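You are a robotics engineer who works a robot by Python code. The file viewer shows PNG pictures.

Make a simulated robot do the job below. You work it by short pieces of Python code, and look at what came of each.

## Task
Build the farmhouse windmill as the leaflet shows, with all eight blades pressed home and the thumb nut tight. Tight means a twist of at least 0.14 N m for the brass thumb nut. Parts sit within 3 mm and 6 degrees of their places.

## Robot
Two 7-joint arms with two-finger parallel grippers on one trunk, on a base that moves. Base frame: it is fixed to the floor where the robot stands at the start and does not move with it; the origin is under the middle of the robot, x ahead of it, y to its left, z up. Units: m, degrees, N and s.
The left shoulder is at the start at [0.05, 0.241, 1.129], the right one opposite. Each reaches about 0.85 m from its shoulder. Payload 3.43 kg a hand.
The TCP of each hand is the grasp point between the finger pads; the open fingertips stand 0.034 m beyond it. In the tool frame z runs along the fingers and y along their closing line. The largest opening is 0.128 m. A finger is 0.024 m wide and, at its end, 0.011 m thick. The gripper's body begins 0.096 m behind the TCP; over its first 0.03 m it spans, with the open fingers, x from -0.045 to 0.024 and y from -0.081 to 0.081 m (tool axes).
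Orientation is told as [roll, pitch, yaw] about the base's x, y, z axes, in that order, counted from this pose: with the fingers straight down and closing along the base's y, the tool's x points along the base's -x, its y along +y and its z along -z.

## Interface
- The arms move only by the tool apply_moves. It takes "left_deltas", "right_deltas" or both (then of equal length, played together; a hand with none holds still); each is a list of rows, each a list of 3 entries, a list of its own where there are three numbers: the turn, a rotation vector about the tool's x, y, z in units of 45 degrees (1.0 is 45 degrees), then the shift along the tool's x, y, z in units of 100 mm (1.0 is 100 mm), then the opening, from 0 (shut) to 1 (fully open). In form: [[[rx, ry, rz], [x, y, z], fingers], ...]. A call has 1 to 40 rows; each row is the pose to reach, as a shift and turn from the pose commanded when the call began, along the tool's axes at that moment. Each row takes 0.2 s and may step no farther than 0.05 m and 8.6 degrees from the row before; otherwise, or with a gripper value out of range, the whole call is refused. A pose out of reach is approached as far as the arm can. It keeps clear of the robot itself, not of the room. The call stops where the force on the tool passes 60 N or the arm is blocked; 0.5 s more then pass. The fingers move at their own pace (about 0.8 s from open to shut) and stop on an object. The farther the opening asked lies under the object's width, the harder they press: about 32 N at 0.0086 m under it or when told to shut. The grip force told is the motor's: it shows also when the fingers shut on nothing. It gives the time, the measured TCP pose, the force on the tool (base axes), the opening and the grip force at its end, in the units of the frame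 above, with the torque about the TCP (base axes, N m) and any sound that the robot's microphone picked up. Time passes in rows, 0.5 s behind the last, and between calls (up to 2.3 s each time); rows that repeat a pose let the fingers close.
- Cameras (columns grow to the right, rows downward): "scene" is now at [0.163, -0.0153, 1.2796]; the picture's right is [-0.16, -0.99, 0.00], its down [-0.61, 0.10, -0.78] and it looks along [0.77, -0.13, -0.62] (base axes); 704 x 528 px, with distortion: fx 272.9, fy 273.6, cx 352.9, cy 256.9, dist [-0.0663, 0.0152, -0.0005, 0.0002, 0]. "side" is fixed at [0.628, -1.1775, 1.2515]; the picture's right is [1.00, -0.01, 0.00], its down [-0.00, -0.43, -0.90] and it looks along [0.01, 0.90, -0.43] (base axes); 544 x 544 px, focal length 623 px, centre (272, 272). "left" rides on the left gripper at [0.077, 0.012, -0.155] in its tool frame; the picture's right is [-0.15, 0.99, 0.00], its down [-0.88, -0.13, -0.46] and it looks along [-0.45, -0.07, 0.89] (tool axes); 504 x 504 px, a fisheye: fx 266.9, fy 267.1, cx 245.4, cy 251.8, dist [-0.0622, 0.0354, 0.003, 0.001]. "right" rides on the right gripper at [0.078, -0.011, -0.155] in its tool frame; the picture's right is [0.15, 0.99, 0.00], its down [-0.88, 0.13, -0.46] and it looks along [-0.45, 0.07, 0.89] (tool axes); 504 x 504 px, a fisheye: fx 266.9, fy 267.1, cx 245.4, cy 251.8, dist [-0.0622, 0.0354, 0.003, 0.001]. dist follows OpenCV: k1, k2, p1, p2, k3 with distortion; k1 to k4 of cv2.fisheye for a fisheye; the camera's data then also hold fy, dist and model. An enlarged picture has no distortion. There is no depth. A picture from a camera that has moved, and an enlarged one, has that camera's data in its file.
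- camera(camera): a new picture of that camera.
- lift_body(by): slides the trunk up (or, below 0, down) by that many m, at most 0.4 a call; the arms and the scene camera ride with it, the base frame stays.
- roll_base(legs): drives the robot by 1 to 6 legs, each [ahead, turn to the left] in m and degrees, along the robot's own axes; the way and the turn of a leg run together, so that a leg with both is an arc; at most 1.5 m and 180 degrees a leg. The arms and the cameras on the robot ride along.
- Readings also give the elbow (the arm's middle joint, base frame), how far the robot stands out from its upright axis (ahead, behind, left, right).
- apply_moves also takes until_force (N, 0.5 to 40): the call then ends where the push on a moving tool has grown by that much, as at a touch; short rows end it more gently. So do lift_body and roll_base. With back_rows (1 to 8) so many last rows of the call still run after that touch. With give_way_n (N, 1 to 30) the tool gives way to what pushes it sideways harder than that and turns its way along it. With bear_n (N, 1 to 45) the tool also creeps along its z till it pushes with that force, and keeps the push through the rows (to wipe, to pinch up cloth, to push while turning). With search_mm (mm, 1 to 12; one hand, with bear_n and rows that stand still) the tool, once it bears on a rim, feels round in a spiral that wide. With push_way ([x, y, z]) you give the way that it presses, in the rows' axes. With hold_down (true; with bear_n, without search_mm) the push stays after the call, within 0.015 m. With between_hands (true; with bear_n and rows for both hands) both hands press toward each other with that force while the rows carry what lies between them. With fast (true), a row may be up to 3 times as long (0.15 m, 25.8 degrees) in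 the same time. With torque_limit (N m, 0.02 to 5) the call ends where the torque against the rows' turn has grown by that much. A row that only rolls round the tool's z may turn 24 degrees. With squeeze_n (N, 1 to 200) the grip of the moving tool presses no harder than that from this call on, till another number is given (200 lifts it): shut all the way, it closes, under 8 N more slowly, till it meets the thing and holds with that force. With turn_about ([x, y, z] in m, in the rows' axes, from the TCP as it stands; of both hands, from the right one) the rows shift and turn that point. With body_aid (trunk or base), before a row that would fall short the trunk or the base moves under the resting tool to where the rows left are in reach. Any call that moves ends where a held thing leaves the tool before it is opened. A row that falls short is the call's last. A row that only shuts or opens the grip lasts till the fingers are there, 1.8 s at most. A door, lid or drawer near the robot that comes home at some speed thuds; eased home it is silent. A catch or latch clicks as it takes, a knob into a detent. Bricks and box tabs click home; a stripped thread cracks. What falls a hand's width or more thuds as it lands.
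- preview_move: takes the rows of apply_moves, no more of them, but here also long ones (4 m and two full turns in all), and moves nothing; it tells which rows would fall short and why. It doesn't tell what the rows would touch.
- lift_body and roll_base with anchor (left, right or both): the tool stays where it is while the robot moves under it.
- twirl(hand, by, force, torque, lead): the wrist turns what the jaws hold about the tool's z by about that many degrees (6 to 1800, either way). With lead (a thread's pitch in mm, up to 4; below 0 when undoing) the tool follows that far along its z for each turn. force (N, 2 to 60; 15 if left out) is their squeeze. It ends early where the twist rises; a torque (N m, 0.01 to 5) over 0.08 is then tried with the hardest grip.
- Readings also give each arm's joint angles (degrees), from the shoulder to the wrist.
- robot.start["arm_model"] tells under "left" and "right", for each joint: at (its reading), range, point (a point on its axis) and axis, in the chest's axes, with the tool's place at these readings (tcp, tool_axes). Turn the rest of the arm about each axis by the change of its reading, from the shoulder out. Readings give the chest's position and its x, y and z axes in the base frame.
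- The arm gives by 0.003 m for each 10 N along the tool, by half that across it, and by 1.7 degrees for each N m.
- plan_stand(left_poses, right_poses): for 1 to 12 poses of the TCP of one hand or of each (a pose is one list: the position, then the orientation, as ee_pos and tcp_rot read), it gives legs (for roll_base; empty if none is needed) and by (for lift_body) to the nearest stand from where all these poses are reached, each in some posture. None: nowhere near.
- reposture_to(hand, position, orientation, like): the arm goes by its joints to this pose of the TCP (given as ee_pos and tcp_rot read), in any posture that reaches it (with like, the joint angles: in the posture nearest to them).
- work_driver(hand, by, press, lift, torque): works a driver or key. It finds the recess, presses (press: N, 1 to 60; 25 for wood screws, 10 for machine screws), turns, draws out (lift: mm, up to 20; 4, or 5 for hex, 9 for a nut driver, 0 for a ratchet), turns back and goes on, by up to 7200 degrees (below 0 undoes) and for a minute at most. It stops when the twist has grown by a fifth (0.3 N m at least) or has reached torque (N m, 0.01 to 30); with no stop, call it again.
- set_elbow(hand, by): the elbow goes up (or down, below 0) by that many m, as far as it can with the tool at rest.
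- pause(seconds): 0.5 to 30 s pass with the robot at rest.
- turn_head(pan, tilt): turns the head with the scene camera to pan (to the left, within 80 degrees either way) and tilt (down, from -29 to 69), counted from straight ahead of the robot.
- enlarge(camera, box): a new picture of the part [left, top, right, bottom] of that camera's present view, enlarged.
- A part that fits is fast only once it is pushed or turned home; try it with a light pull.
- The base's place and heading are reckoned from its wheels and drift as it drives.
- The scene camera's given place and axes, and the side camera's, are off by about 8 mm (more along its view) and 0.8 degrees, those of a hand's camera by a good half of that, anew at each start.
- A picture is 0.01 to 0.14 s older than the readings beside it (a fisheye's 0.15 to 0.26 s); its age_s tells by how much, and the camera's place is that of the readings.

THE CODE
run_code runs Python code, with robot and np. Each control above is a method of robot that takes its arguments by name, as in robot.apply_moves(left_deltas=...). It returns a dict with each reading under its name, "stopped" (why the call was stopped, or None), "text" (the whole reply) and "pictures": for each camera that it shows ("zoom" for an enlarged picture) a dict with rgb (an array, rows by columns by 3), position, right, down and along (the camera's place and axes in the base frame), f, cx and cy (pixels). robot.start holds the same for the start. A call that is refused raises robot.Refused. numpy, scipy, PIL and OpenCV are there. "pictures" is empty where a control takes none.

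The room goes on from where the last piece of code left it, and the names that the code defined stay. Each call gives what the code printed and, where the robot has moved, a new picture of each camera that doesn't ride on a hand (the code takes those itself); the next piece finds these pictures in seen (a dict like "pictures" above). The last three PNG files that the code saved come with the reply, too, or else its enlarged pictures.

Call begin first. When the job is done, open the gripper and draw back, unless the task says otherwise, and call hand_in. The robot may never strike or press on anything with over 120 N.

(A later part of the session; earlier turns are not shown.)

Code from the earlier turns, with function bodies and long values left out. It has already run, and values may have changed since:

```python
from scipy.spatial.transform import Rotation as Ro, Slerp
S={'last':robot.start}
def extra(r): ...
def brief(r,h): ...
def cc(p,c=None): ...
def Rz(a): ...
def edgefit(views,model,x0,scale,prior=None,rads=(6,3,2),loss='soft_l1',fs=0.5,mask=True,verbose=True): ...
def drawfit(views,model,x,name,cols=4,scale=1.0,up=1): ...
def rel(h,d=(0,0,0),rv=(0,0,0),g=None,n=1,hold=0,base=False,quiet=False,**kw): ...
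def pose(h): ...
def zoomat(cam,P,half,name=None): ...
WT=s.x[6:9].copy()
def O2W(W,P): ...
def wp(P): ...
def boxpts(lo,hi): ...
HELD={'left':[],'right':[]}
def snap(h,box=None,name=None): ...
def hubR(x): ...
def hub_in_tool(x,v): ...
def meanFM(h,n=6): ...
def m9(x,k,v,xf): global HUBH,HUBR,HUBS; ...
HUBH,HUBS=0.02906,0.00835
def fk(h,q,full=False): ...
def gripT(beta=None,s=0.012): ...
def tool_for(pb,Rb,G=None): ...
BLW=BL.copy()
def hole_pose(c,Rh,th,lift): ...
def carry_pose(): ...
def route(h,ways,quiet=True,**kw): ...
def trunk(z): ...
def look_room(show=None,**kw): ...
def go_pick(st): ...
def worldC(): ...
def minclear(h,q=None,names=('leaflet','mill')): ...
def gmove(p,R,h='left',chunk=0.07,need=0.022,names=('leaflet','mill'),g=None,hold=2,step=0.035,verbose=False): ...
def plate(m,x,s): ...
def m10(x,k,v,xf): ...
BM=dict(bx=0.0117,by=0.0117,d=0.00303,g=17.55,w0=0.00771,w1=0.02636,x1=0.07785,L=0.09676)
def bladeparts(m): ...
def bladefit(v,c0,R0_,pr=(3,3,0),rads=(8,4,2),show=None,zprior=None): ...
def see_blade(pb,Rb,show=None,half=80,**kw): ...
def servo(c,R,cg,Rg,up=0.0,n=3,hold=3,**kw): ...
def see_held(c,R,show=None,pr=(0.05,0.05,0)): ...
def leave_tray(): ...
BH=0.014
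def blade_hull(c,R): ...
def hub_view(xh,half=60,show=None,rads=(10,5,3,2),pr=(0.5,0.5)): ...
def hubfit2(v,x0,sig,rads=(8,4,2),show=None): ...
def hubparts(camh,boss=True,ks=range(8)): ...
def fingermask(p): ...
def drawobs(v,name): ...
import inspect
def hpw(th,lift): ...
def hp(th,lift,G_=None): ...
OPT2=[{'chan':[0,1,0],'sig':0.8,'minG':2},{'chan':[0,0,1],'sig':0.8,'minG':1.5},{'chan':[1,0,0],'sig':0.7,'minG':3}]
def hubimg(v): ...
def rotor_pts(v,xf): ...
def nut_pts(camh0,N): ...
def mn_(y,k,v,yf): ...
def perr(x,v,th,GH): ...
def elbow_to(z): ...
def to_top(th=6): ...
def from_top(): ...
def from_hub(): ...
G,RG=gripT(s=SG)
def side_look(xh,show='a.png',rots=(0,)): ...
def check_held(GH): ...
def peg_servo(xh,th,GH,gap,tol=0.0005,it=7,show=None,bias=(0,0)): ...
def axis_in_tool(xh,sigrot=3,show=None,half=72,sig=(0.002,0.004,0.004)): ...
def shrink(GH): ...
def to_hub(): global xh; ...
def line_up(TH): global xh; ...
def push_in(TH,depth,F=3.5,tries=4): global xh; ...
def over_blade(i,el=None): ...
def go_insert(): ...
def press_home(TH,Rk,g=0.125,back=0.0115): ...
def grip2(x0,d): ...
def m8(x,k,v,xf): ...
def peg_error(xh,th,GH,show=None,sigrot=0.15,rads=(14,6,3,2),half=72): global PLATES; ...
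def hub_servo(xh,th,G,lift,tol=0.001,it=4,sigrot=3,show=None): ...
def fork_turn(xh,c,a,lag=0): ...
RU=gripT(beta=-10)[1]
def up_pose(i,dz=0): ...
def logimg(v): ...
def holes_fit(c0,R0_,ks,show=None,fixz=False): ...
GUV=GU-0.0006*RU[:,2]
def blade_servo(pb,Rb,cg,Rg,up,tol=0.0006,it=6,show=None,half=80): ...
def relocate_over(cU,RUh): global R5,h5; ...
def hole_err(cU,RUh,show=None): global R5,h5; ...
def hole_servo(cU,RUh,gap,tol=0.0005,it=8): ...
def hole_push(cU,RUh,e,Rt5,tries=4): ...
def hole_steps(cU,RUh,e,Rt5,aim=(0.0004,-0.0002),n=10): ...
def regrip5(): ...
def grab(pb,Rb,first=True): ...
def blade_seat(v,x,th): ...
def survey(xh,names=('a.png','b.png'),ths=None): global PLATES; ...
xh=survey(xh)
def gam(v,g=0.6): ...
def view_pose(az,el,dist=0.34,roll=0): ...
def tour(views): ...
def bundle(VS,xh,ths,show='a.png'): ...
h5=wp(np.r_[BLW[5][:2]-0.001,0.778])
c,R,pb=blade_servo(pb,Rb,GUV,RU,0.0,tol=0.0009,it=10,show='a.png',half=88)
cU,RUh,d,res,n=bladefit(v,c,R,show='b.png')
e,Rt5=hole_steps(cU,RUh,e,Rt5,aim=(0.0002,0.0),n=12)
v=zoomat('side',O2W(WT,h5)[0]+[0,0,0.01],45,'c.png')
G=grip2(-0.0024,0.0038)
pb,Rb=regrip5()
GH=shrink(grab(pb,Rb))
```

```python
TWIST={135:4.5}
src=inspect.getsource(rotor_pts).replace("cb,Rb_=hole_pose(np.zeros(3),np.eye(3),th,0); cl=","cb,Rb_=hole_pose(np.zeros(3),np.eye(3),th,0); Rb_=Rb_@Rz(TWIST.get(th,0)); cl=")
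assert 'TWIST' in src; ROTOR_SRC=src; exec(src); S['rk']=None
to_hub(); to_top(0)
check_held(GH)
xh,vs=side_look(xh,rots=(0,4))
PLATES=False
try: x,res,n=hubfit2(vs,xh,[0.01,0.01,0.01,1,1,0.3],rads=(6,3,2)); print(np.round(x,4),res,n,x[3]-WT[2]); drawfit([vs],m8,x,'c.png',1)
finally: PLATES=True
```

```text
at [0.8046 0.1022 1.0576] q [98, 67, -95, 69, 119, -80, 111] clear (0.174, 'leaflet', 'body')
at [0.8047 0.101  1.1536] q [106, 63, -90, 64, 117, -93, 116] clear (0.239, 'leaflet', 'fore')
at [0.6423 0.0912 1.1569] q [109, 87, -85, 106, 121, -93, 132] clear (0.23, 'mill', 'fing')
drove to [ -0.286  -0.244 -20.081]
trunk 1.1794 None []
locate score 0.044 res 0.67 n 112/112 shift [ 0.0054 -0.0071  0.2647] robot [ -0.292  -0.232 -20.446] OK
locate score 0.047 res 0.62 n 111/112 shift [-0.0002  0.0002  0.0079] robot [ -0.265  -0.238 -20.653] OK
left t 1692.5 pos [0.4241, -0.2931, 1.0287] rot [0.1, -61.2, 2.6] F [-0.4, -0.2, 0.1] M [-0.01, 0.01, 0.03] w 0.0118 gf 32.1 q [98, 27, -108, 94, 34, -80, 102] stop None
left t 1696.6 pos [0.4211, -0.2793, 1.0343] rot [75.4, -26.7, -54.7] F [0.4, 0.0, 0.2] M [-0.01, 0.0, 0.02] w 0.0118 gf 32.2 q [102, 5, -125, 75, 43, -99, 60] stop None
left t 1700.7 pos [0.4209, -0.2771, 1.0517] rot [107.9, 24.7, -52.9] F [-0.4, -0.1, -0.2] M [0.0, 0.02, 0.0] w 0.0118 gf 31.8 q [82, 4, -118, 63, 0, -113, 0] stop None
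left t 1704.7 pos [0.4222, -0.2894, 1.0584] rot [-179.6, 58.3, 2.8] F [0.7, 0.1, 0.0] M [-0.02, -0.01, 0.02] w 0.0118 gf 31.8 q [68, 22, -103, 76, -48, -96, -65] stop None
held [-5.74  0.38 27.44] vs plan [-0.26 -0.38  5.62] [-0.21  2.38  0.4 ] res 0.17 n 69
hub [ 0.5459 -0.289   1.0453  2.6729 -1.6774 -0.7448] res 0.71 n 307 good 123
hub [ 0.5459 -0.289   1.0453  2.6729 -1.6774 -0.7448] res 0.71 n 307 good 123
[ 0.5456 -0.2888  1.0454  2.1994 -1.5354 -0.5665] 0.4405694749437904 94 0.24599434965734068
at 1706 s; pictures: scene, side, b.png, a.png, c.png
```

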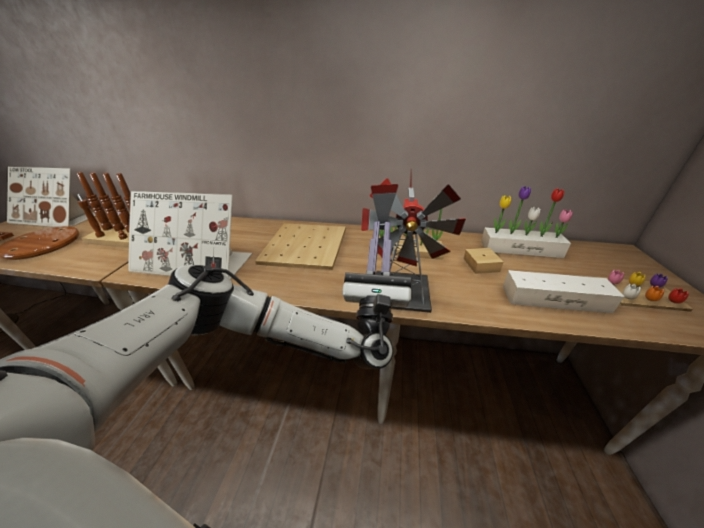

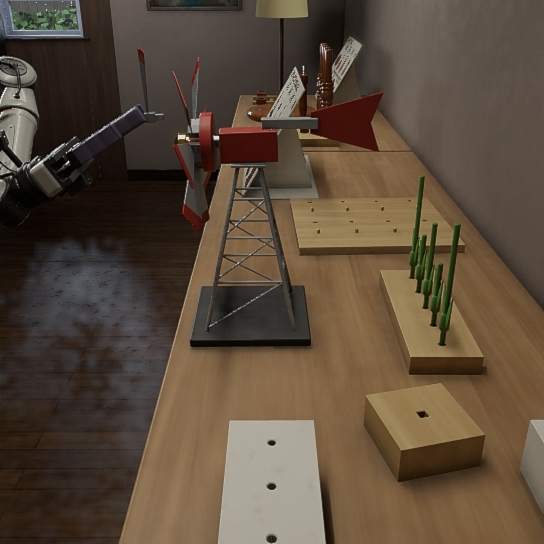

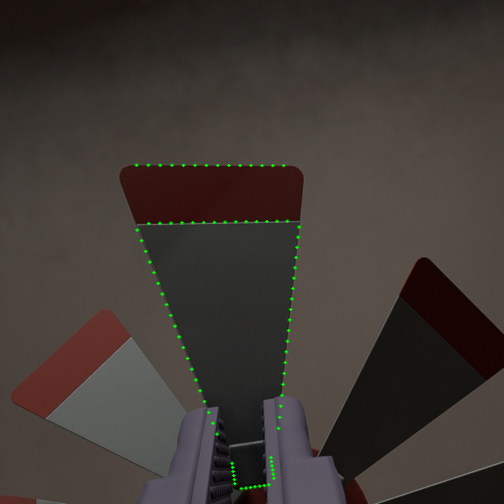

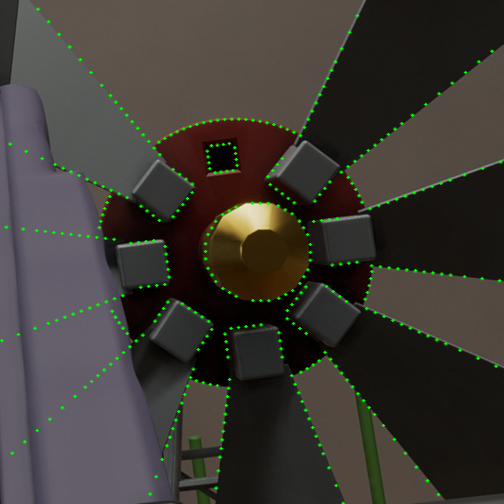

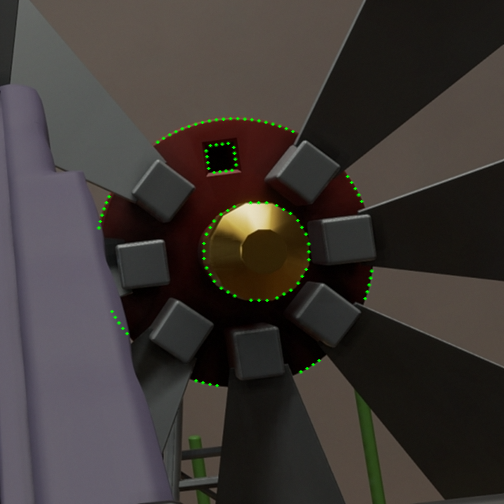

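```python
xh=(xh+x)/2
TH=0
e,Rk=line_up(TH)
e,Rk,xh=peg_servo(xh,TH,GH,0.003,tol=0.0006,it=9,show='a.png')
d,sn,Rk=push_in(TH,0.0095)
print(d,sn)
```

```text
left t 1707.9 pos [0.4556, -0.293, 1.06] rot [-178.5, 58.8, 3.4] F [-0.8, -0.3, -0.7] M [0.01, 0.05, 0.03] w 0.0118 gf 31.8 q [70, 20, -103, 68, -46, -90, -61] stop None
peg-socket [-1.83 -2.2  30.42] (plates [-1.6 -2.2 30.5] ) ang [ 1.2  0.  -0. ] res 0.48/0.07 n 111/20 rot -0.8
peg-socket [-0.63  0.95 12.31] (plates [-0.5  1.  12.6] ) ang [ 0.8  0.1 -0. ] res 0.51/0.22 n 113/22 rot -0.7
peg-socket [-0.47 -0.38  9.7 ] (plates [-0.3 -0.4  9.1] ) ang [-1.6  0.3  0.1] res 0.35/0.15 n 105/20 rot -0.8
peg-socket [ 0.38 -0.57 12.29] (plates [ 0.6 -0.6 12. ] ) ang [ 0.  -0.2  0. ] res 0.46/0.17 n 108/23 rot -0.8
peg-socket [ 0.39 -0.55 12.7 ] (plates [ 0.6 -0.6 12.7] ) ang [-0.1 -0.4  0. ] res 0.34/0.22 n 103/23 rot -0.8
peg-socket [-0.15 -0.06  3.56] (plates [ 0.  -0.1  3.2] ) ang [-0.2 -0.2  0. ] res 0.33/0.14 n 104/21 rot -0.9
peg-socket [-0.21 -0.1   3.07] (plates [ 0.  -0.1  3.3] ) ang [-0.1  0.3 -0. ] res 0.21/0.25 n 106/21 rot -0.9
 pushed 12.6   [-2.7, 0.2, 0.8] []
peg-socket [-0.21 -0.03 -9.49] (plates [-0.1 -0.  -9.3] ) ang [ 0.5 -0.6  0.1] res 0.39/0.13 n 106/21 rot -1.0
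0.009492045841789087 False
at 1718 s; pictures: scene, side, a.png, b.png, c.png
```

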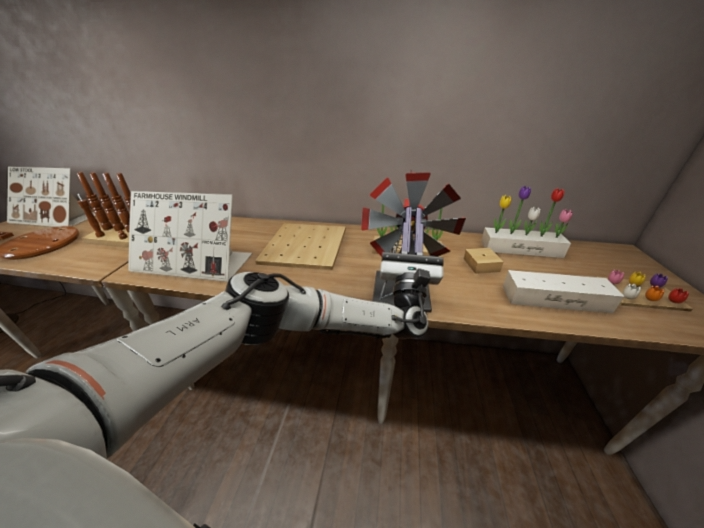

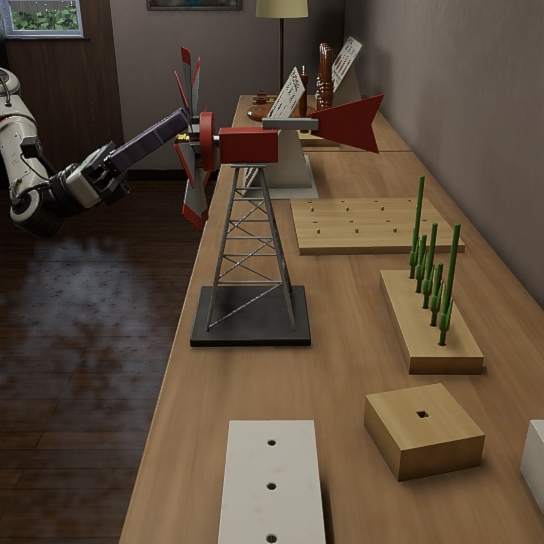

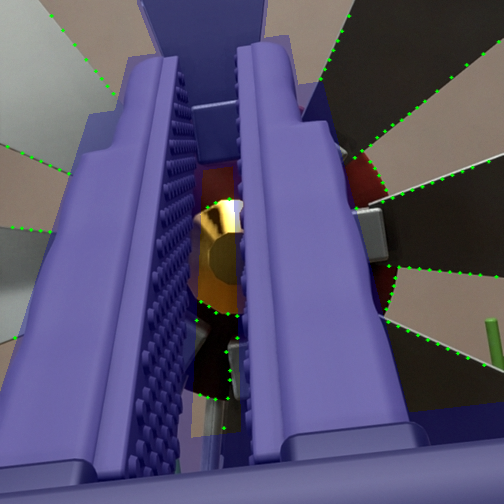

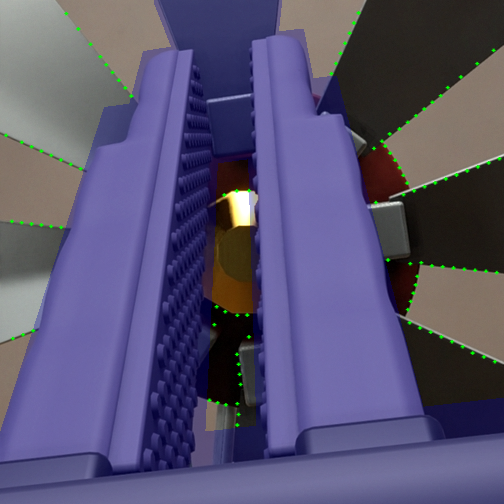

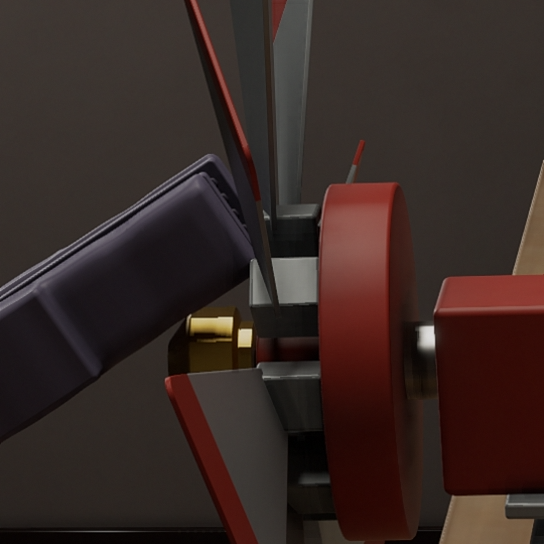

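```python
r=rel('left',g=0.119,hold=3); HELD['left']=[]
r=rel('left',Rk[:,2]*0.007+Rk[:,0]*0.001,n=7,hold=2)
v1=zoomat('side',[0.525,-0.30,1.08],55,'b.png'); v2=snap('left',[165,100,325,320],'c.png')
```

```text
left t 1719.2 pos [0.4943, -0.2884, 1.0646] rot [-178.6, 57.9, 3.0] F [-2.3, -0.1, 1.3] M [-0.02, -0.07, -0.03] w 0.0122 gf 0.0 q [70, 17, -102, 57, -47, -84, -55] stop None
left t 1721.1 pos [0.4872, -0.2901, 1.0633] rot [-178.5, 58.1, 3.1] F [-0.1, -0.4, -0.2] M [-0.01, 0.01, -0.01] w 0.0156 gf 0.0 q [70, 18, -102, 59, -47, -85, -57] stop None
at 1721 s; pictures: scene, side, b.png, c.png
```

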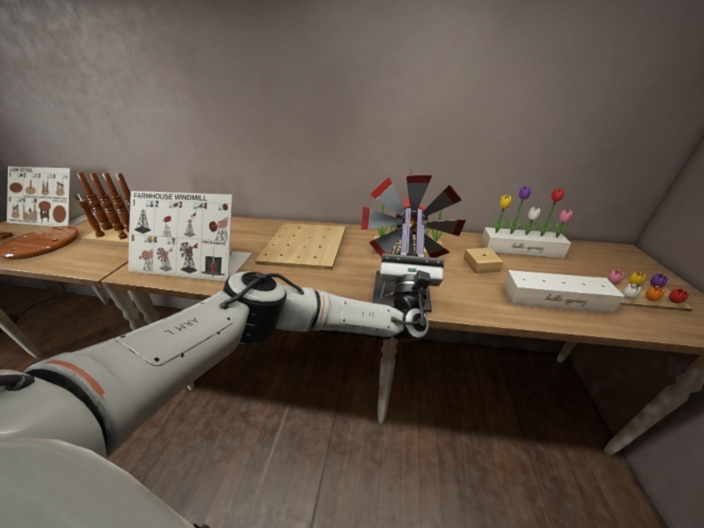

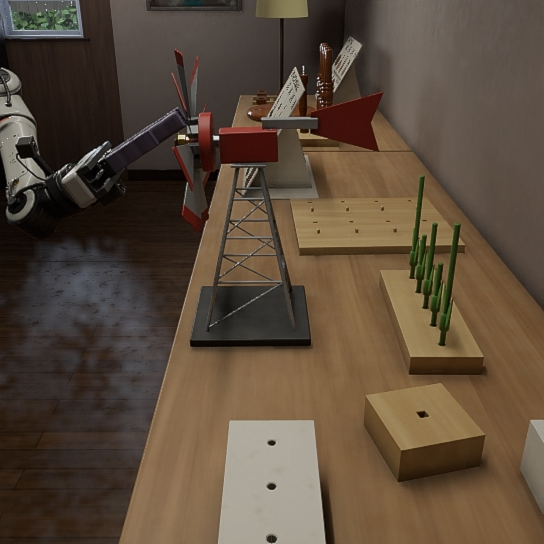

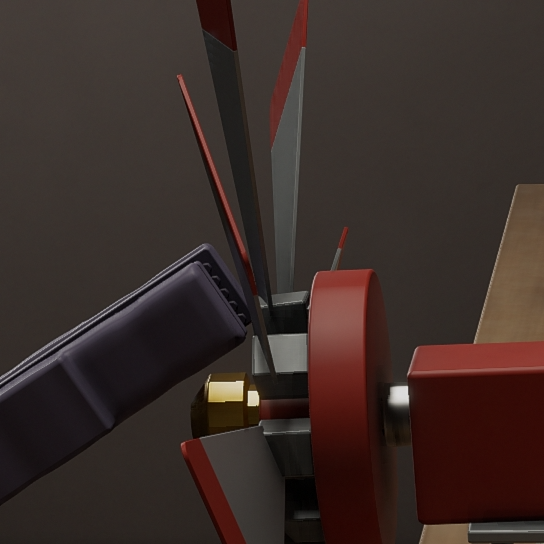

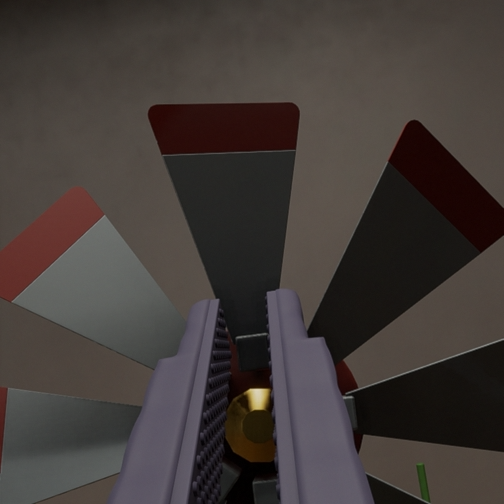

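```python
r=rel('left',Rk[:,2]*0.002+Rk[:,0]*0.003,n=3,hold=1,quiet=True)
r=rel('left',g=0,hold=3,quiet=True)
r=rel('left',-Rk[:,2]*0.007+Rk[:,0]*0.001,n=16,hold=1,until_force=3.5); sn='snap' in r['text']
if not sn:
    r=rel('left',-Rk[:,2]*0.004+Rk[:,0]*0.002,n=12,hold=1,until_force=4); sn='snap' in r['text']
print(sn)
v1=zoomat('side',[0.525,-0.30,1.08],55,'b.png'); v2=snap('left',[165,100,325,320],'c.png')
```

```text
left t 1727.1 pos [0.4915, -0.2898, 1.07] rot [-178.5, 57.9, 3.0] F [-1.9, 0.3, 1.5] M [-0.03, -0.06, 0.0] w 0.0 gf 25.0 q [70, 17, -102, 58, -47, -84, -57] stop None heard: snap
True
at 1727 s; pictures: scene, side, b.png, c.png
```

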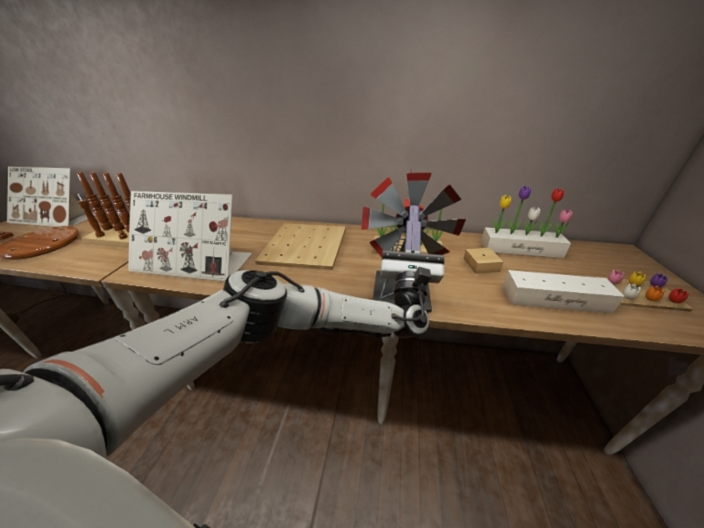

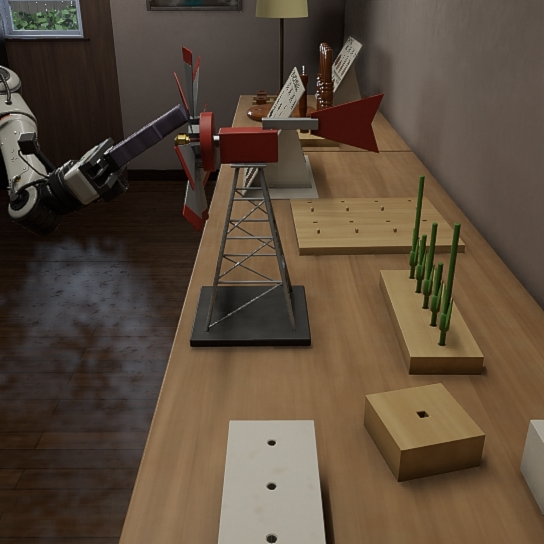

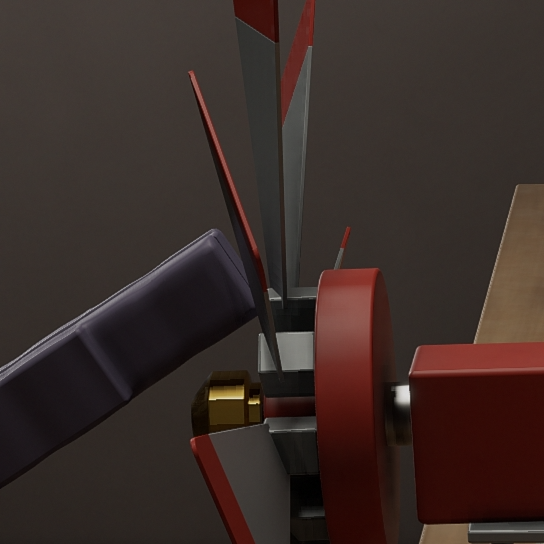

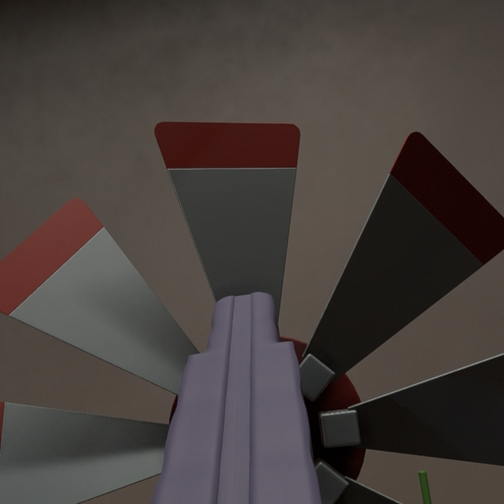

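```python
FILLED=[0,45,90,135,180,225,270,315]
r=rel('left',Rk[:,2]*0.02,n=4,quiet=True)
r=rel('left',Rk[:,2]*0.05,n=3,quiet=True)
from_top()
VS=tour([(0,25,0.37),(-42,15,0.37),(0,48,0.39),(20,20,0.38)])
def bundle(VS,xh,ths,show='a.png'):
    Q=[];U=[];K=[]
    for s in(-1,1):
        d=plate(BM,0.05,s)-plate(BM,0.0,s); d/=np.linalg.norm(d)
        for t in np.linspace(0.010,0.073,10): Q.append(plate(BM,t,s));U.append(d);K.append(1)
        for t in np.linspace(0.080,0.090,3): Q.append(plate(BM,t,s));U.append(d);K.append(0)
    for xx in(BM['x1'],BM['L']):
        a,b=plate(BM,xx,-1),plate(BM,xx,1)
        for t in np.linspace(0.15,0.85,8): Q.append(a+(b-a)*t);U.append((b-a)/np.linalg.norm(b-a));K.append(0)
    Q=np.array(Q);U=np.array(U); piv=np.array([0,0,-0.02]); nv=len(VS); nb=len(ths); op=[OPT2[i] for i in K]*nb
    def pts(Y):
        P=[];T=[]
        for th,y in zip(ths,Y):
            Rb_=Rz(th); Rr=Rb_@Ro.from_rotvec(np.radians(y[:3])).as_matrix()
            P.append((Q-piv)@Rr.T+Rb_@(piv+[HUBH,0,BH+y[3]/1000])); T.append(U@Rr.T)
        return np.concatenate(P),np.concatenate(T)
    Y=np.array([[0,0,TWIST.get(th,0),0] for th in ths],float); ims=[hubimg(v) for v in VS]; X=[]
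    P,T=pts(Y)
    for v in ims:      # the rotor's pose in each view, as one rigid thing
        mm=lambda x,k,v,xf:(cc(v),P@hubR(x).T+x[:3],T@hubR(x).T,op)
        X.append(edgefit([v],mm,xh,[1e-3]*3+[1]*3,rads=(14,8,4,2.5),verbose=False))
    n=len(Q); print('th: roll, tilt(+ = tip toward tower), twist | tip along the shaft mm')
    for j,th in enumerate(ths):
        def mb(y,k,v,yf):
            Rb_=Rz(th); Rr=Rb_@Ro.from_rotvec(np.radians(y[:3])).as_matrix(); R=hubR(X[k])
            return cc(v),((Q-piv)@Rr.T+Rb_@(piv+[HUBH,0,BH+y[3]/1000]))@R.T+X[k][:3],U@Rr.T@R.T,op[:n]
        Y[j]=edgefit(ims,mb,Y[j]+[0.01,0.01,0.01,0.01],[1]*4,rads=(8,4,2.5),verbose=False)
        print(th,np.round(Y[j,:3],1),'proud %.1f | %.1f'%(Y[j,3],Y[j,3]-np.radians(Y[j,1])*88),'res %.2f'%np.median(np.abs(S['fit'].fun)))
    P,T=pts(Y); drawfit(VS,lambda x,k,v,xf:(cc(v),P@hubR(X[k]).T+X[k][:3],T,op),0,show,2)
    print(np.round(X,4)); return np.mean(X,0),Y
xb,Y=bundle(VS,xh,FILLED)
```

```text
left t 1732.1 pos [0.4229, -0.2772, 1.0548] rot [107.5, 24.7, -53.5] F [0.1, 0.8, -0.6] M [-0.04, 0.0, 0.01] w 0.0 gf 24.9 q [61, 8, -79, 65, -43, -105, -23] stop None
left t 1736.2 pos [0.4187, -0.2809, 1.0361] rot [75.3, -26.7, -54.4] F [-0.1, 0.1, 0.2] M [-0.03, -0.01, 0.02] w 0.0 gf 25.0 q [75, 11, -84, 75, -1, -110, 33] stop None
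left t 1740.6 pos [0.4191, -0.2917, 1.0291] rot [-0.2, -61.9, 2.7] F [-0.6, -0.3, -0.1] M [-0.01, 0.0, -0.03] w 0.0 gf 25.1 q [93, 28, -101, 96, 29, -84, 98] stop None
at [ 0.3815 -0.3033  1.2079] q [109, 25, -91, 97, 43, -95, 87] clear (0.098, 'mill', 'fing')
at [ 0.3939 -0.1728  1.1793] q [103, 76, -93, 115, 57, -29, 41] clear (0.083, 'mill', 'fing')
at [ 0.4413 -0.3058  1.2742] q [119, 11, -91, 49, 73, -89, 55] clear (0.076, 'mill', 'fing')
at [ 0.3771 -0.368   1.1945] q [114, -2, -108, 68, 52, -102, 102] clear (0.101, 'mill', 'fing')
th: roll, tilt(+ = tip toward tower), twist | tip along the shaft mm
0 [0.4 0.1 0.1] proud 0.1 | -0.0 res 0.37
45 [ 0.1  0.2 -0.1] proud 0.3 | -0.0 res 0.31
90 [0.7 0.6 0. ] proud 0.9 | -0.1 res 0.34
135 [0.5 1.4 4.1] proud 1.9 | -0.3 res 0.40
180 [0.1 1.1 0.6] proud 1.6 | -0.1 res 0.48
225 [0.  0.2 0.4] proud 0.4 | 0.1 res 0.64
270 [ 1.8 -1.3 -0.1] proud -1.9 | 0.2 res 0.68
315 [ 0.2 -1.3 -0.5] proud -2.2 | -0.1 res 0.47
[[ 0.5426 -0.2854  1.0463  2.1112 -1.8268 -1.7594]
 [ 0.5432 -0.2863  1.0462  1.8915 -1.9843 -1.7268]
 [ 0.5432 -0.2857  1.0473  2.1549 -2.0927 -1.5032]
 [ 0.5415 -0.2854  1.045   2.1693 -1.9722 -1.781 ]]
at 1751 s; pictures: scene, side, a.png
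```

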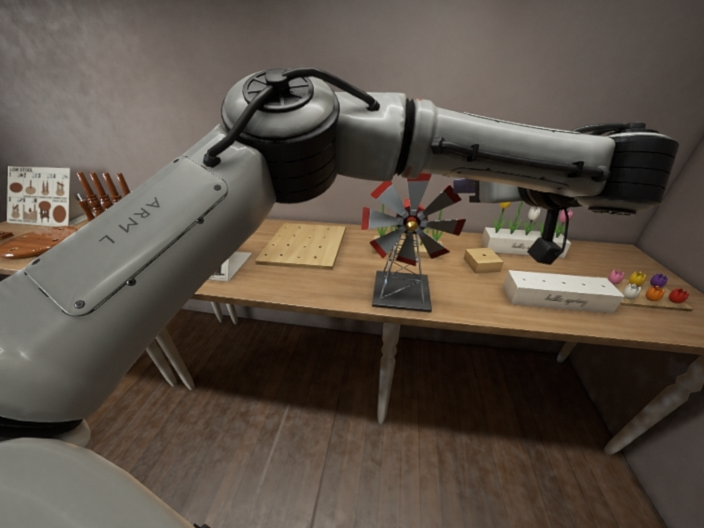

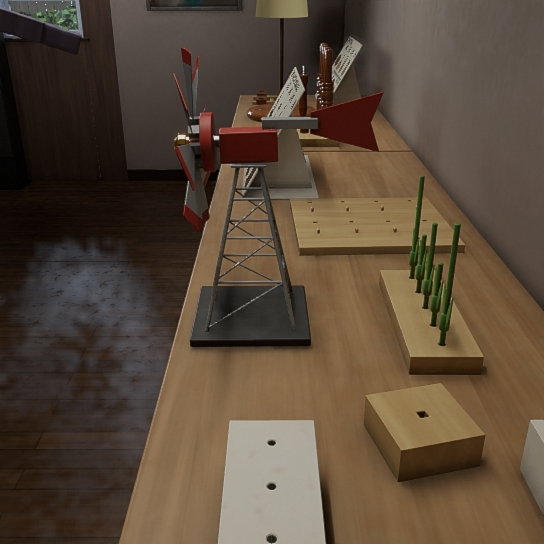

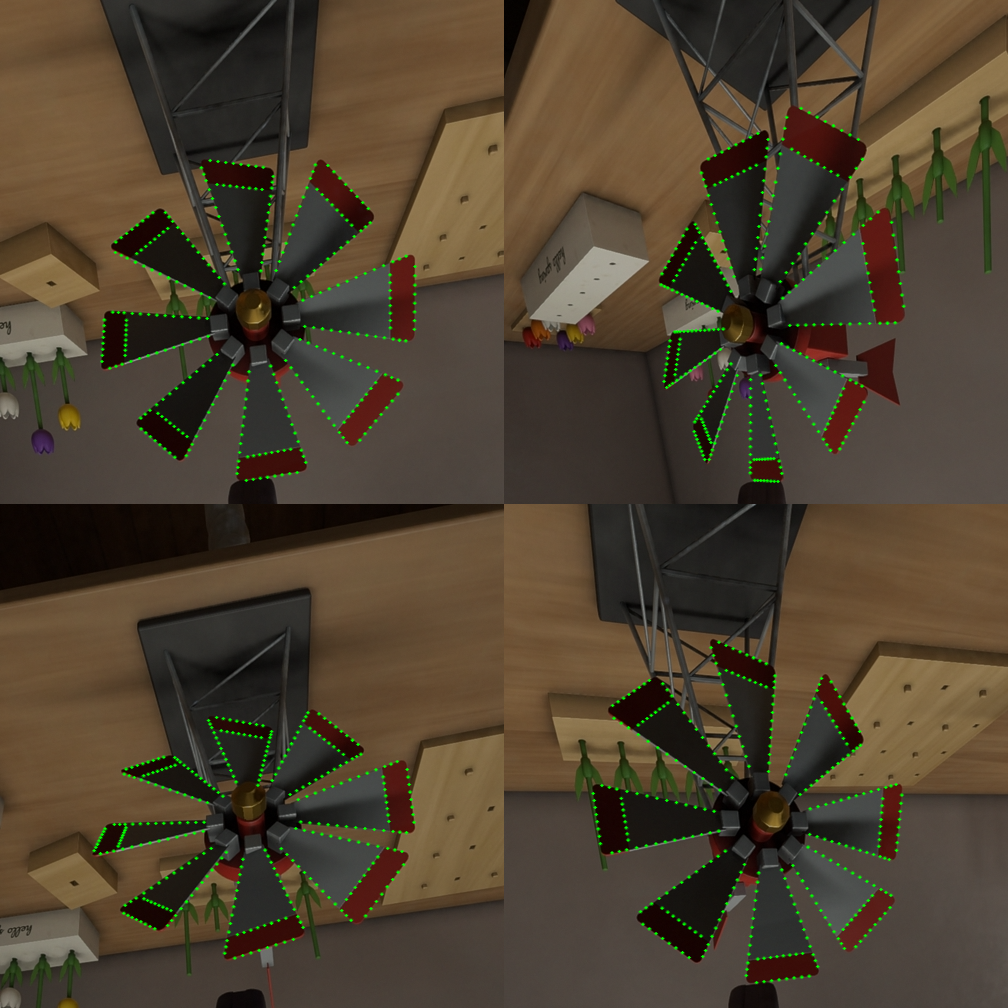

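```python
xh=np.r_[0.5455,-0.2865,1.046,xb[3:]]; TWIST={135:4.2}; S['rk']=None
Qp=[];Up=[];Kp=[]
for s in(-1,1):
    d=plate(BM,0.05,s)-plate(BM,0.0,s); d/=np.linalg.norm(d)
    for t in np.linspace(0.010,0.073,10): Qp.append(plate(BM,t,s));Up.append(d);Kp.append(1)
    for t in np.linspace(0.080,0.090,3): Qp.append(plate(BM,t,s));Up.append(d);Kp.append(0)
for xx in(BM['x1'],BM['L']):
    a,b=plate(BM,xx,-1),plate(BM,xx,1)
    for t in np.linspace(0.15,0.85,8): Qp.append(a+(b-a)*t);Up.append((b-a)/np.linalg.norm(b-a));Kp.append(0)
Qp=np.array(Qp);Up=np.array(Up)
def rotor_fit(xh,show='a.png',sigrot=5,skip=(),half=135,rads=(20,12,6,3)):
    v=zoomat('left',xh[:3]+pose('left')[1][:,0]*0.045,half); ths=[t for t in FILLED if t not in skip]
    P=np.concatenate([Qp@(Rz(t)@Rz(TWIST.get(t,0))).T+Rz(t)@[HUBH,0,BH] for t in ths]); T=np.concatenate([Up@Rz(t+TWIST.get(t,0)).T for t in ths]); op=[OPT2[i] for i in Kp]*len(ths)
    mm=lambda x,k,v,xf:(cc(v),P@hubR(x).T+x[:3],T@hubR(x).T,op); w=0.3/np.array([0.003,0.003,0.003,0.3,0.3,sigrot])
    x=edgefit([hubimg(v)],mm,xh,[1e-3]*3+[1]*3,rads=rads,prior=lambda x:(x-xh)*w,verbose=False)
    res=np.median(np.abs(S['fit'].fun)); n=len(S['fit'].fun)-6
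    if show: drawfit([v],mm,x,show,1)
    c,R=hub_in_tool(x,v); k=R.T@(np.array([-0.012,0,0.034])-c)
    print('rotor',np.round(x,4),'res %.2f n %d | corner r %.1f th %.1f h %.1f'%(res,n,np.hypot(*k[:2])*1e3,np.degrees(np.arctan2(k[1],k[0]))%360,k[2]*1e3)); S['v']=v
    return x,c,R,k
def corner_pose(xh,r,th,h): return tool_for(*hole_pose(xh[:3],hubR(xh),th,h-BH),G=(grip2(r-HUBH,0),RG))
route('left',[hp(180,0.09),corner_pose(xh,0.1,150,0.07),corner_pose(xh,0.1,123,0.045)],step=0.03,hold=1)
xh,c,R,k=rotor_fit(xh)
print(minclear('left',None,('mill',)))
```

```text
left t 1755.4 pos [0.4624, -0.214, 0.9949] rot [75.4, -28.1, -54.8] F [0.1, -0.1, -0.2] M [-0.02, -0.03, 0.0] w 0.0 gf 25.2 q [97, 14, -127, 76, 34, -93, 62] stop None
rotor [ 0.541  -0.2853  1.0468  1.8217 -2.1508 -1.5716] res 0.29 n 102 | corner r 97.8 th 124.9 h 43.1
(0.012, 'mill', 'fing')
at 1755 s; pictures: scene, side, a.png
```

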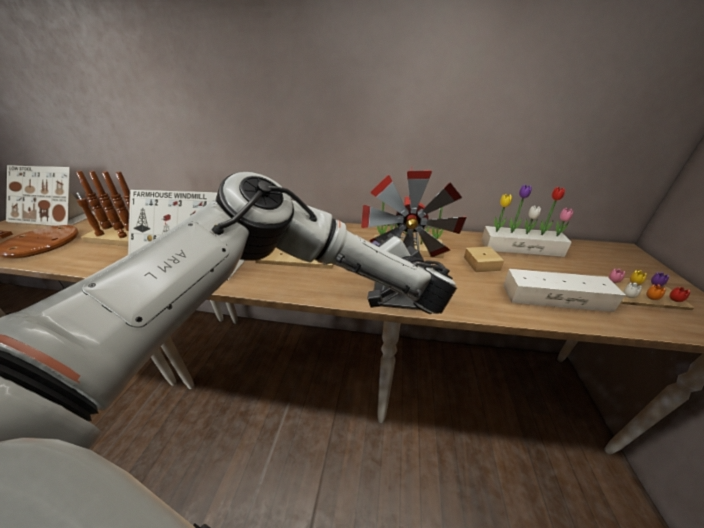

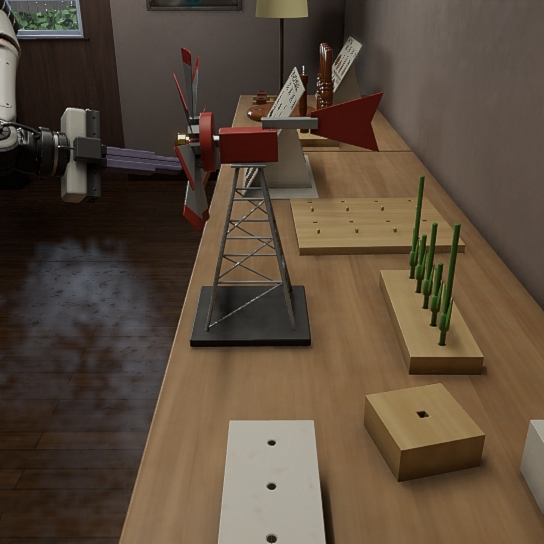

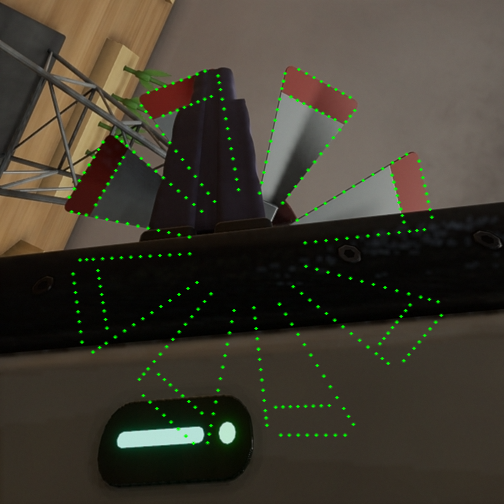

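```python
def corner_to(xh,c,R,k,r,th,h,**kw):
    t=R@(np.array([r*np.cos(np.radians(th)),r*np.sin(np.radians(th)),h])-k)
    q=rel('left',t,n=max(2,int(np.linalg.norm(t)/kw.pop('st',0.003))),hold=2,quiet=True,**kw)
    if q['stopped'] or extra(q): brief(q,'left')
    return q
corner_to(xh,c,R,k,0.1,123,0.022)
xh,c,R,k=rotor_fit(xh)
corner_to(xh,c,R,k,0.1,123,0.0085,st=0.001,until_force=2)
xh,c,R,k=rotor_fit(xh)
def drive_rotor(xh,c,R,k,a,h=0.0085,lag=0):
    r=rel('left',R[:,2]*(h-k[2])*0.7,R[:,2]*a,n=max(2,int(abs(a)/1.0)),hold=2,turn_about=[float(t) for t in c],until_force=2.5)
    if r['stopped']: raise RuntimeError('drive')
    x=xh.copy(); x[5]+=a-lag; return rotor_fit(x)
xh,c,R,k=drive_rotor(xh,c,R,k,24,lag=4)
```

```text
rotor [ 0.5412 -0.2864  1.0477  1.8058 -2.0117 -1.4753] res 0.35 n 99 | corner r 102.5 th 122.2 h 22.7
rotor [ 0.5441 -0.2876  1.0468  3.5973 -1.1691 -1.5804] res 0.58 n 97 | corner r 98.9 th 122.0 h 6.8
left t 1766.0 pos [0.4975, -0.2354, 0.9685] rot [56.9, -47.2, -43.7] F [-0.3, -0.3, 0.9] M [0.0, -0.02, -0.01] w 0.0 gf 24.4 q [91, 18, -115, 69, 30, -81, 74] stop None
rotor [ 0.5464 -0.2862  1.046   3.3611  0.0912 13.1246] res 0.49 n 85 | corner r 99.0 th 131.0 h 9.7
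at 1766 s; pictures: scene, side, a.png
```

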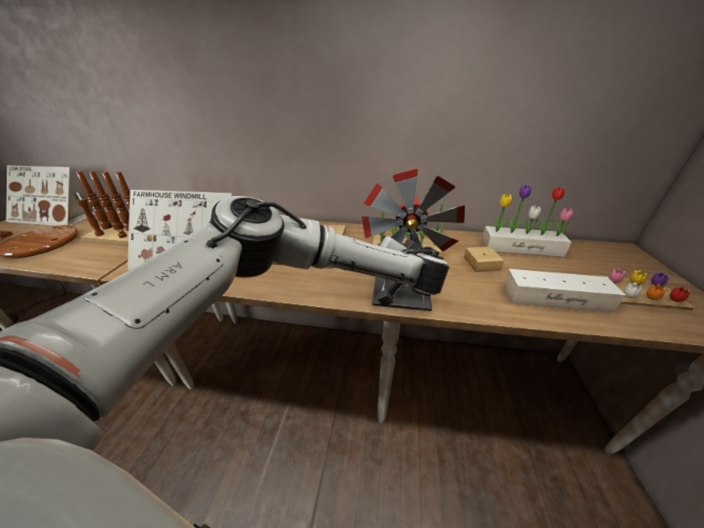

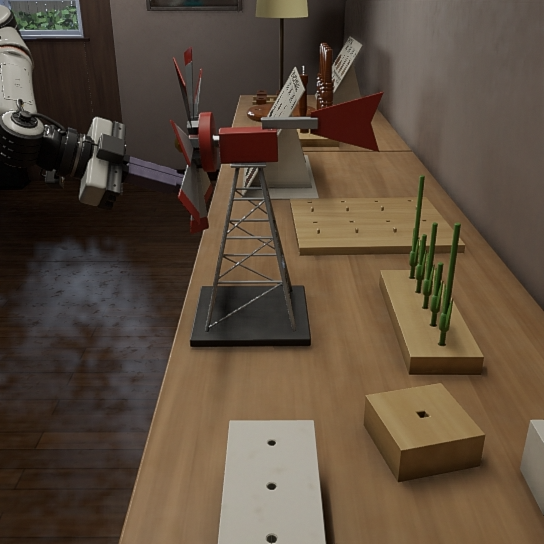

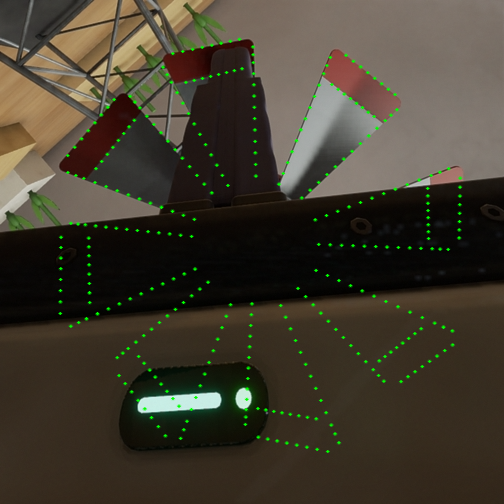

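```python
XH0=np.r_[0.5415,-0.2860,1.0465,2.05,-1.97]
_rf=rotor_fit
def rotor_fit(xh,**kw): return _rf(np.r_[XH0,xh[5]],**kw)
xh,c,R,k=rotor_fit(xh)
ax=pose('left')[1].T@hubR(np.r_[XH0,0]); 
def drive_rotor(xh,a,dz=0):
    p,Rt=pose('left'); Rh_=hubR(np.r_[XH0,0]); c=Rt.T@(XH0[:3]-p); z=Rt.T@Rh_[:,2]
    r=rel('left',z*dz,z*a,n=max(2,int(abs(a)/1.0)),hold=2,turn_about=[float(t) for t in c],until_force=2.5)
    if r['stopped']: raise RuntimeError('drive')
    x=xh.copy(); x[5]+=a; return rotor_fit(x)
xh,c,R,k=drive_rotor(xh,20,dz=-0.001)
xh,c,R,k=drive_rotor(xh,45-xh[5])
r=rel('left',R[:,2]*0.015,n=5,quiet=True)
route('left',[corner_pose(np.r_[XH0,0],0.06,178,0.06),hp(180,0.07)],step=0.03,g=0.0,hold=1)
r=rel('left',g=1.0,hold=4,quiet=True)
xh,c,R,k=rotor_fit(xh)
```

```text
rotor [ 0.5431 -0.2863  1.0463  1.4483 -1.9614 13.1226] res 0.47 n 96 | corner r 98.7 th 131.2 h 11.3
left t 1770.6 pos [0.5002, -0.2649, 0.9528] rot [29.3, -59.2, -22.1] F [0.2, 0.0, -0.4] M [0.0, 0.06, -0.01] w 0.0 gf 25.4 q [89, 21, -110, 72, 28, -72, 87] stop None
rotor [ 0.5453 -0.2871  1.046   1.8283 -1.1938 34.337 ] res 0.56 n 88 | corner r 100.7 th 130.1 h 9.4
left t 1773.2 pos [0.5006, -0.2818, 0.9516] rot [8.5, -62.1, -4.3] F [-0.3, 0.1, -0.3] M [-0.02, 0.01, 0.04] w 0.0 gf 25.1 q [87, 22, -106, 73, 26, -69, 95] stop None
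rotor [ 0.5444 -0.2876  1.047   1.3708 -1.299  45.2808] res 0.57 n 90 | corner r 99.7 th 129.7 h 10.1
left t 1776.4 pos [0.4295, -0.2908, 1.0277] rot [-0.6, -60.9, 1.9] F [0.5, -0.1, 0.0] M [0.0, 0.03, -0.01] w 0.0 gf 25.0 q [94, 29, -100, 94, 31, -81, 96] stop None
rotor [ 0.5406 -0.2869  1.0446  1.7979 -2.3306 41.5784] res 0.46 n 197 | corner r 21.4 th 140.8 h 77.2
at 1779 s; pictures: scene, side, a.png
```

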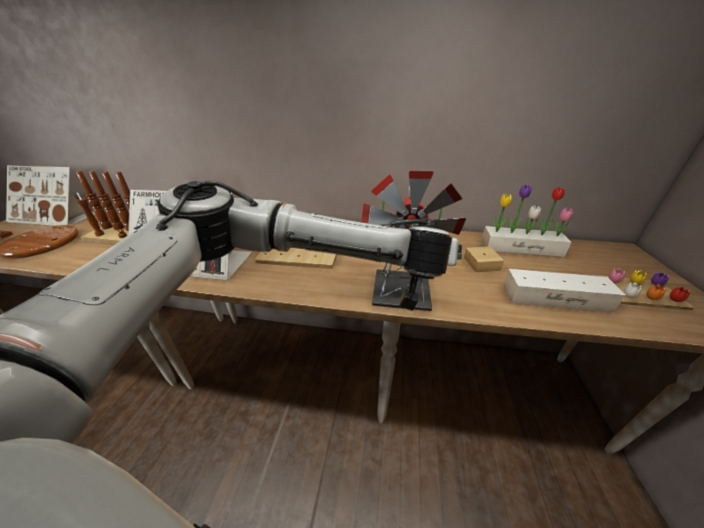

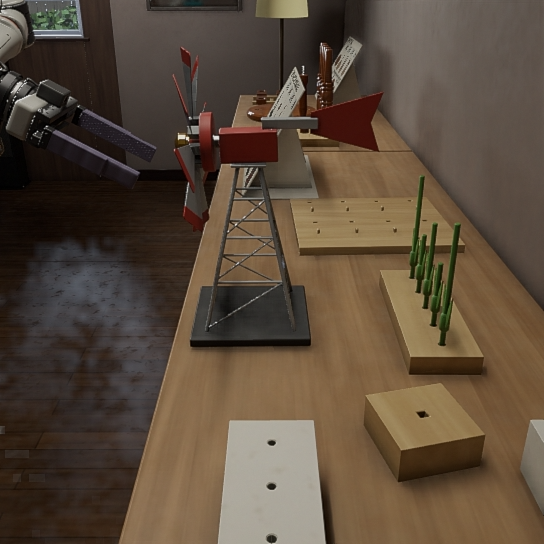

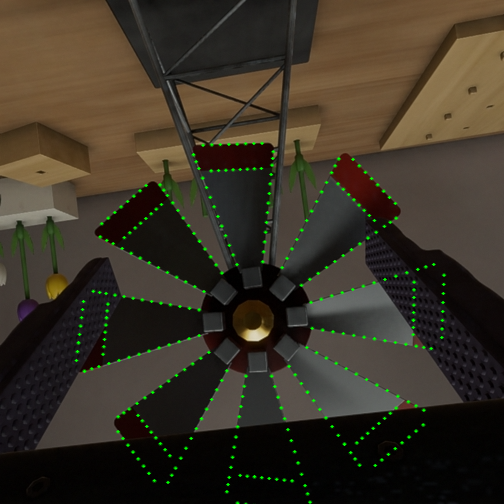

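```python
r=rel('left',g=0,hold=3,quiet=True)
route('left',[corner_pose(np.r_[XH0,xh[5]],0.06,128,0.06),corner_pose(np.r_[XH0,xh[5]],0.1,125,0.035)],step=0.03,hold=1)
xh,c,R,k=rotor_fit(xh); corner_to(xh,c,R,k,0.1,125,0.02)
xh,c,R,k=rotor_fit(xh); corner_to(xh,c,R,k,0.1,125,0.0095,st=0.001,until_force=2)
xh,c,R,k=rotor_fit(xh); th_=np.degrees(np.arctan2(k[1],k[0]))
x_=xh.copy(); x_[5]-=130-th_
xh,c,R,k=drive_rotor(x_,130-th_+50.5-xh[5])
r=rel('left',R[:,2]*0.008,n=4,hold=6,quiet=True)
xh,c,R,k=rotor_fit(xh)
v1=zoomat('side',[0.54,-0.30,0.98],70,'b.png')
```

```text
left t 1782.6 pos [0.4727, -0.2669, 0.9546] rot [26.7, -59.4, -20.6] F [0.1, -0.2, 0.3] M [0.01, 0.03, 0.03] w 0.0001 gf 24.7 q [88, 23, -108, 80, 26, -77, 90] stop None
rotor [ 0.5424 -0.2861  1.0408  0.9711 -3.1903 41.3972] res 0.37 n 104 | corner r 92.5 th 124.7 h 38.3
rotor [ 0.5427 -0.2859  1.046   1.8232 -0.9511 41.6782] res 0.57 n 95 | corner r 103.7 th 124.5 h 19.3
rotor [ 0.5468 -0.2873  1.0455  2.2672  0.7586 41.6266] res 0.51 n 96 | corner r 100.8 th 124.5 h 7.7
left t 1790.3 pos [0.5001, -0.2896, 0.9492] rot [-2.3, -62.0, 3.8] F [0.1, 0.4, 0.5] M [0.0, -0.01, 0.02] w 0.0001 gf 24.9 q [86, 24, -104, 74, 24, -66, 97] stop None
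rotor [ 0.5458 -0.287   1.0464  1.6    -0.4167 52.164 ] res 0.45 n 88 | corner r 101.3 th 128.5 h 9.2
rotor [ 0.5439 -0.2866  1.045   1.6407 -1.3199 51.2431] res 0.50 n 83 | corner r 100.7 th 128.9 h 17.3
at 1792 s; pictures: scene, side, a.png, b.png
```

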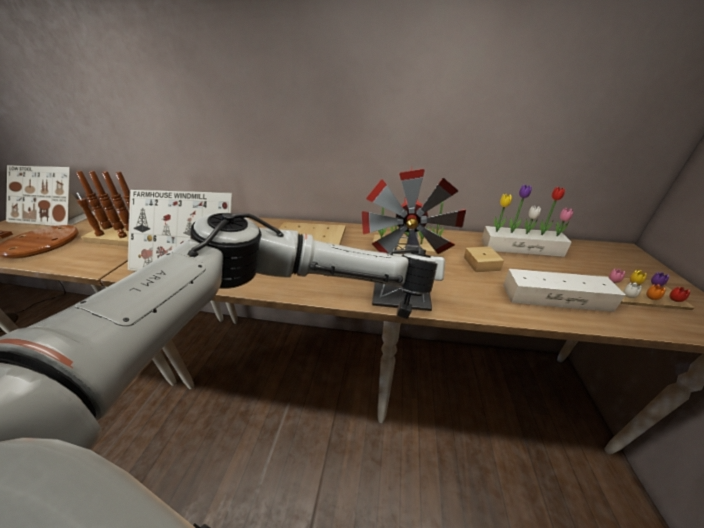

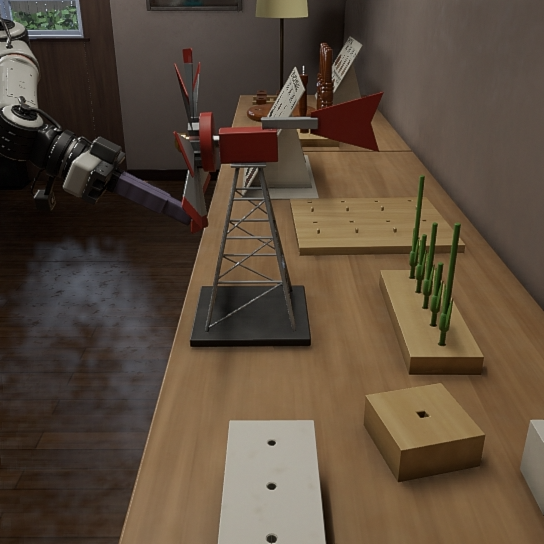

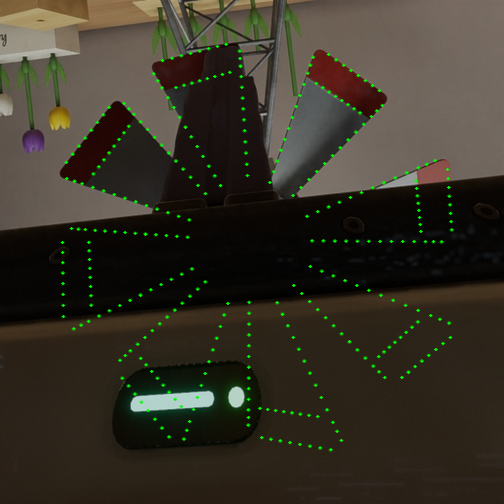

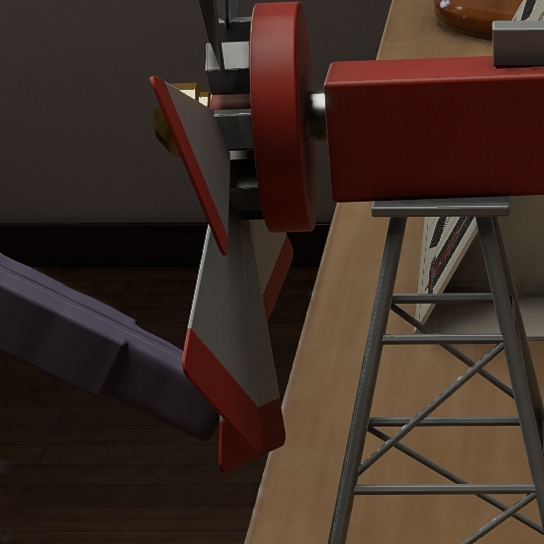

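```python
corner_to(xh,c,R,k,0.1,131,0.015)
AXT=pose('left')[1].T@hubR(np.r_[XH0,0])[:,2]
F0,_=meanFM('left',3)
for i in range(10):
    r=rel('left',-AXT*0.0015,n=4,hold=3,quiet=True); F=np.array(r['left_force'])-F0
    print(i,np.round(F,1),r['left_ee_pos'],extra(r))
    if 'pop' in r['text'] or np.linalg.norm(F)>4.5: break
v1=zoomat('side',[0.54,-0.30,0.98],70,'b.png'); v2=snap('left',[135,130,365,360],'a.png')
```

```text
0 [ 0.2 -0.9  0.2] [0.4965, -0.2932, 0.9515] []
1 [0.1 0.1 1. ] [0.4984, -0.2945, 0.9501] []
2 [-1.2 -0.5 -0.7] [0.501, -0.2915, 0.9516] []
3 [-0.6 -0.4 -0.5] [0.5014, -0.2929, 0.9502] []
4 [-0.2 -0.7 -0.2] [0.5018, -0.2915, 0.95] []
5 [-2.2 -1.  -0.7] [0.5033, -0.2936, 0.952] []
6 [-3.3  0.2 -1.4] [0.5042, -0.2942, 0.9516] []
7 [-4.7  0.2 -0.7] [0.5044, -0.2943, 0.9514] []
at 1807 s; pictures: scene, side, b.png, a.png
```

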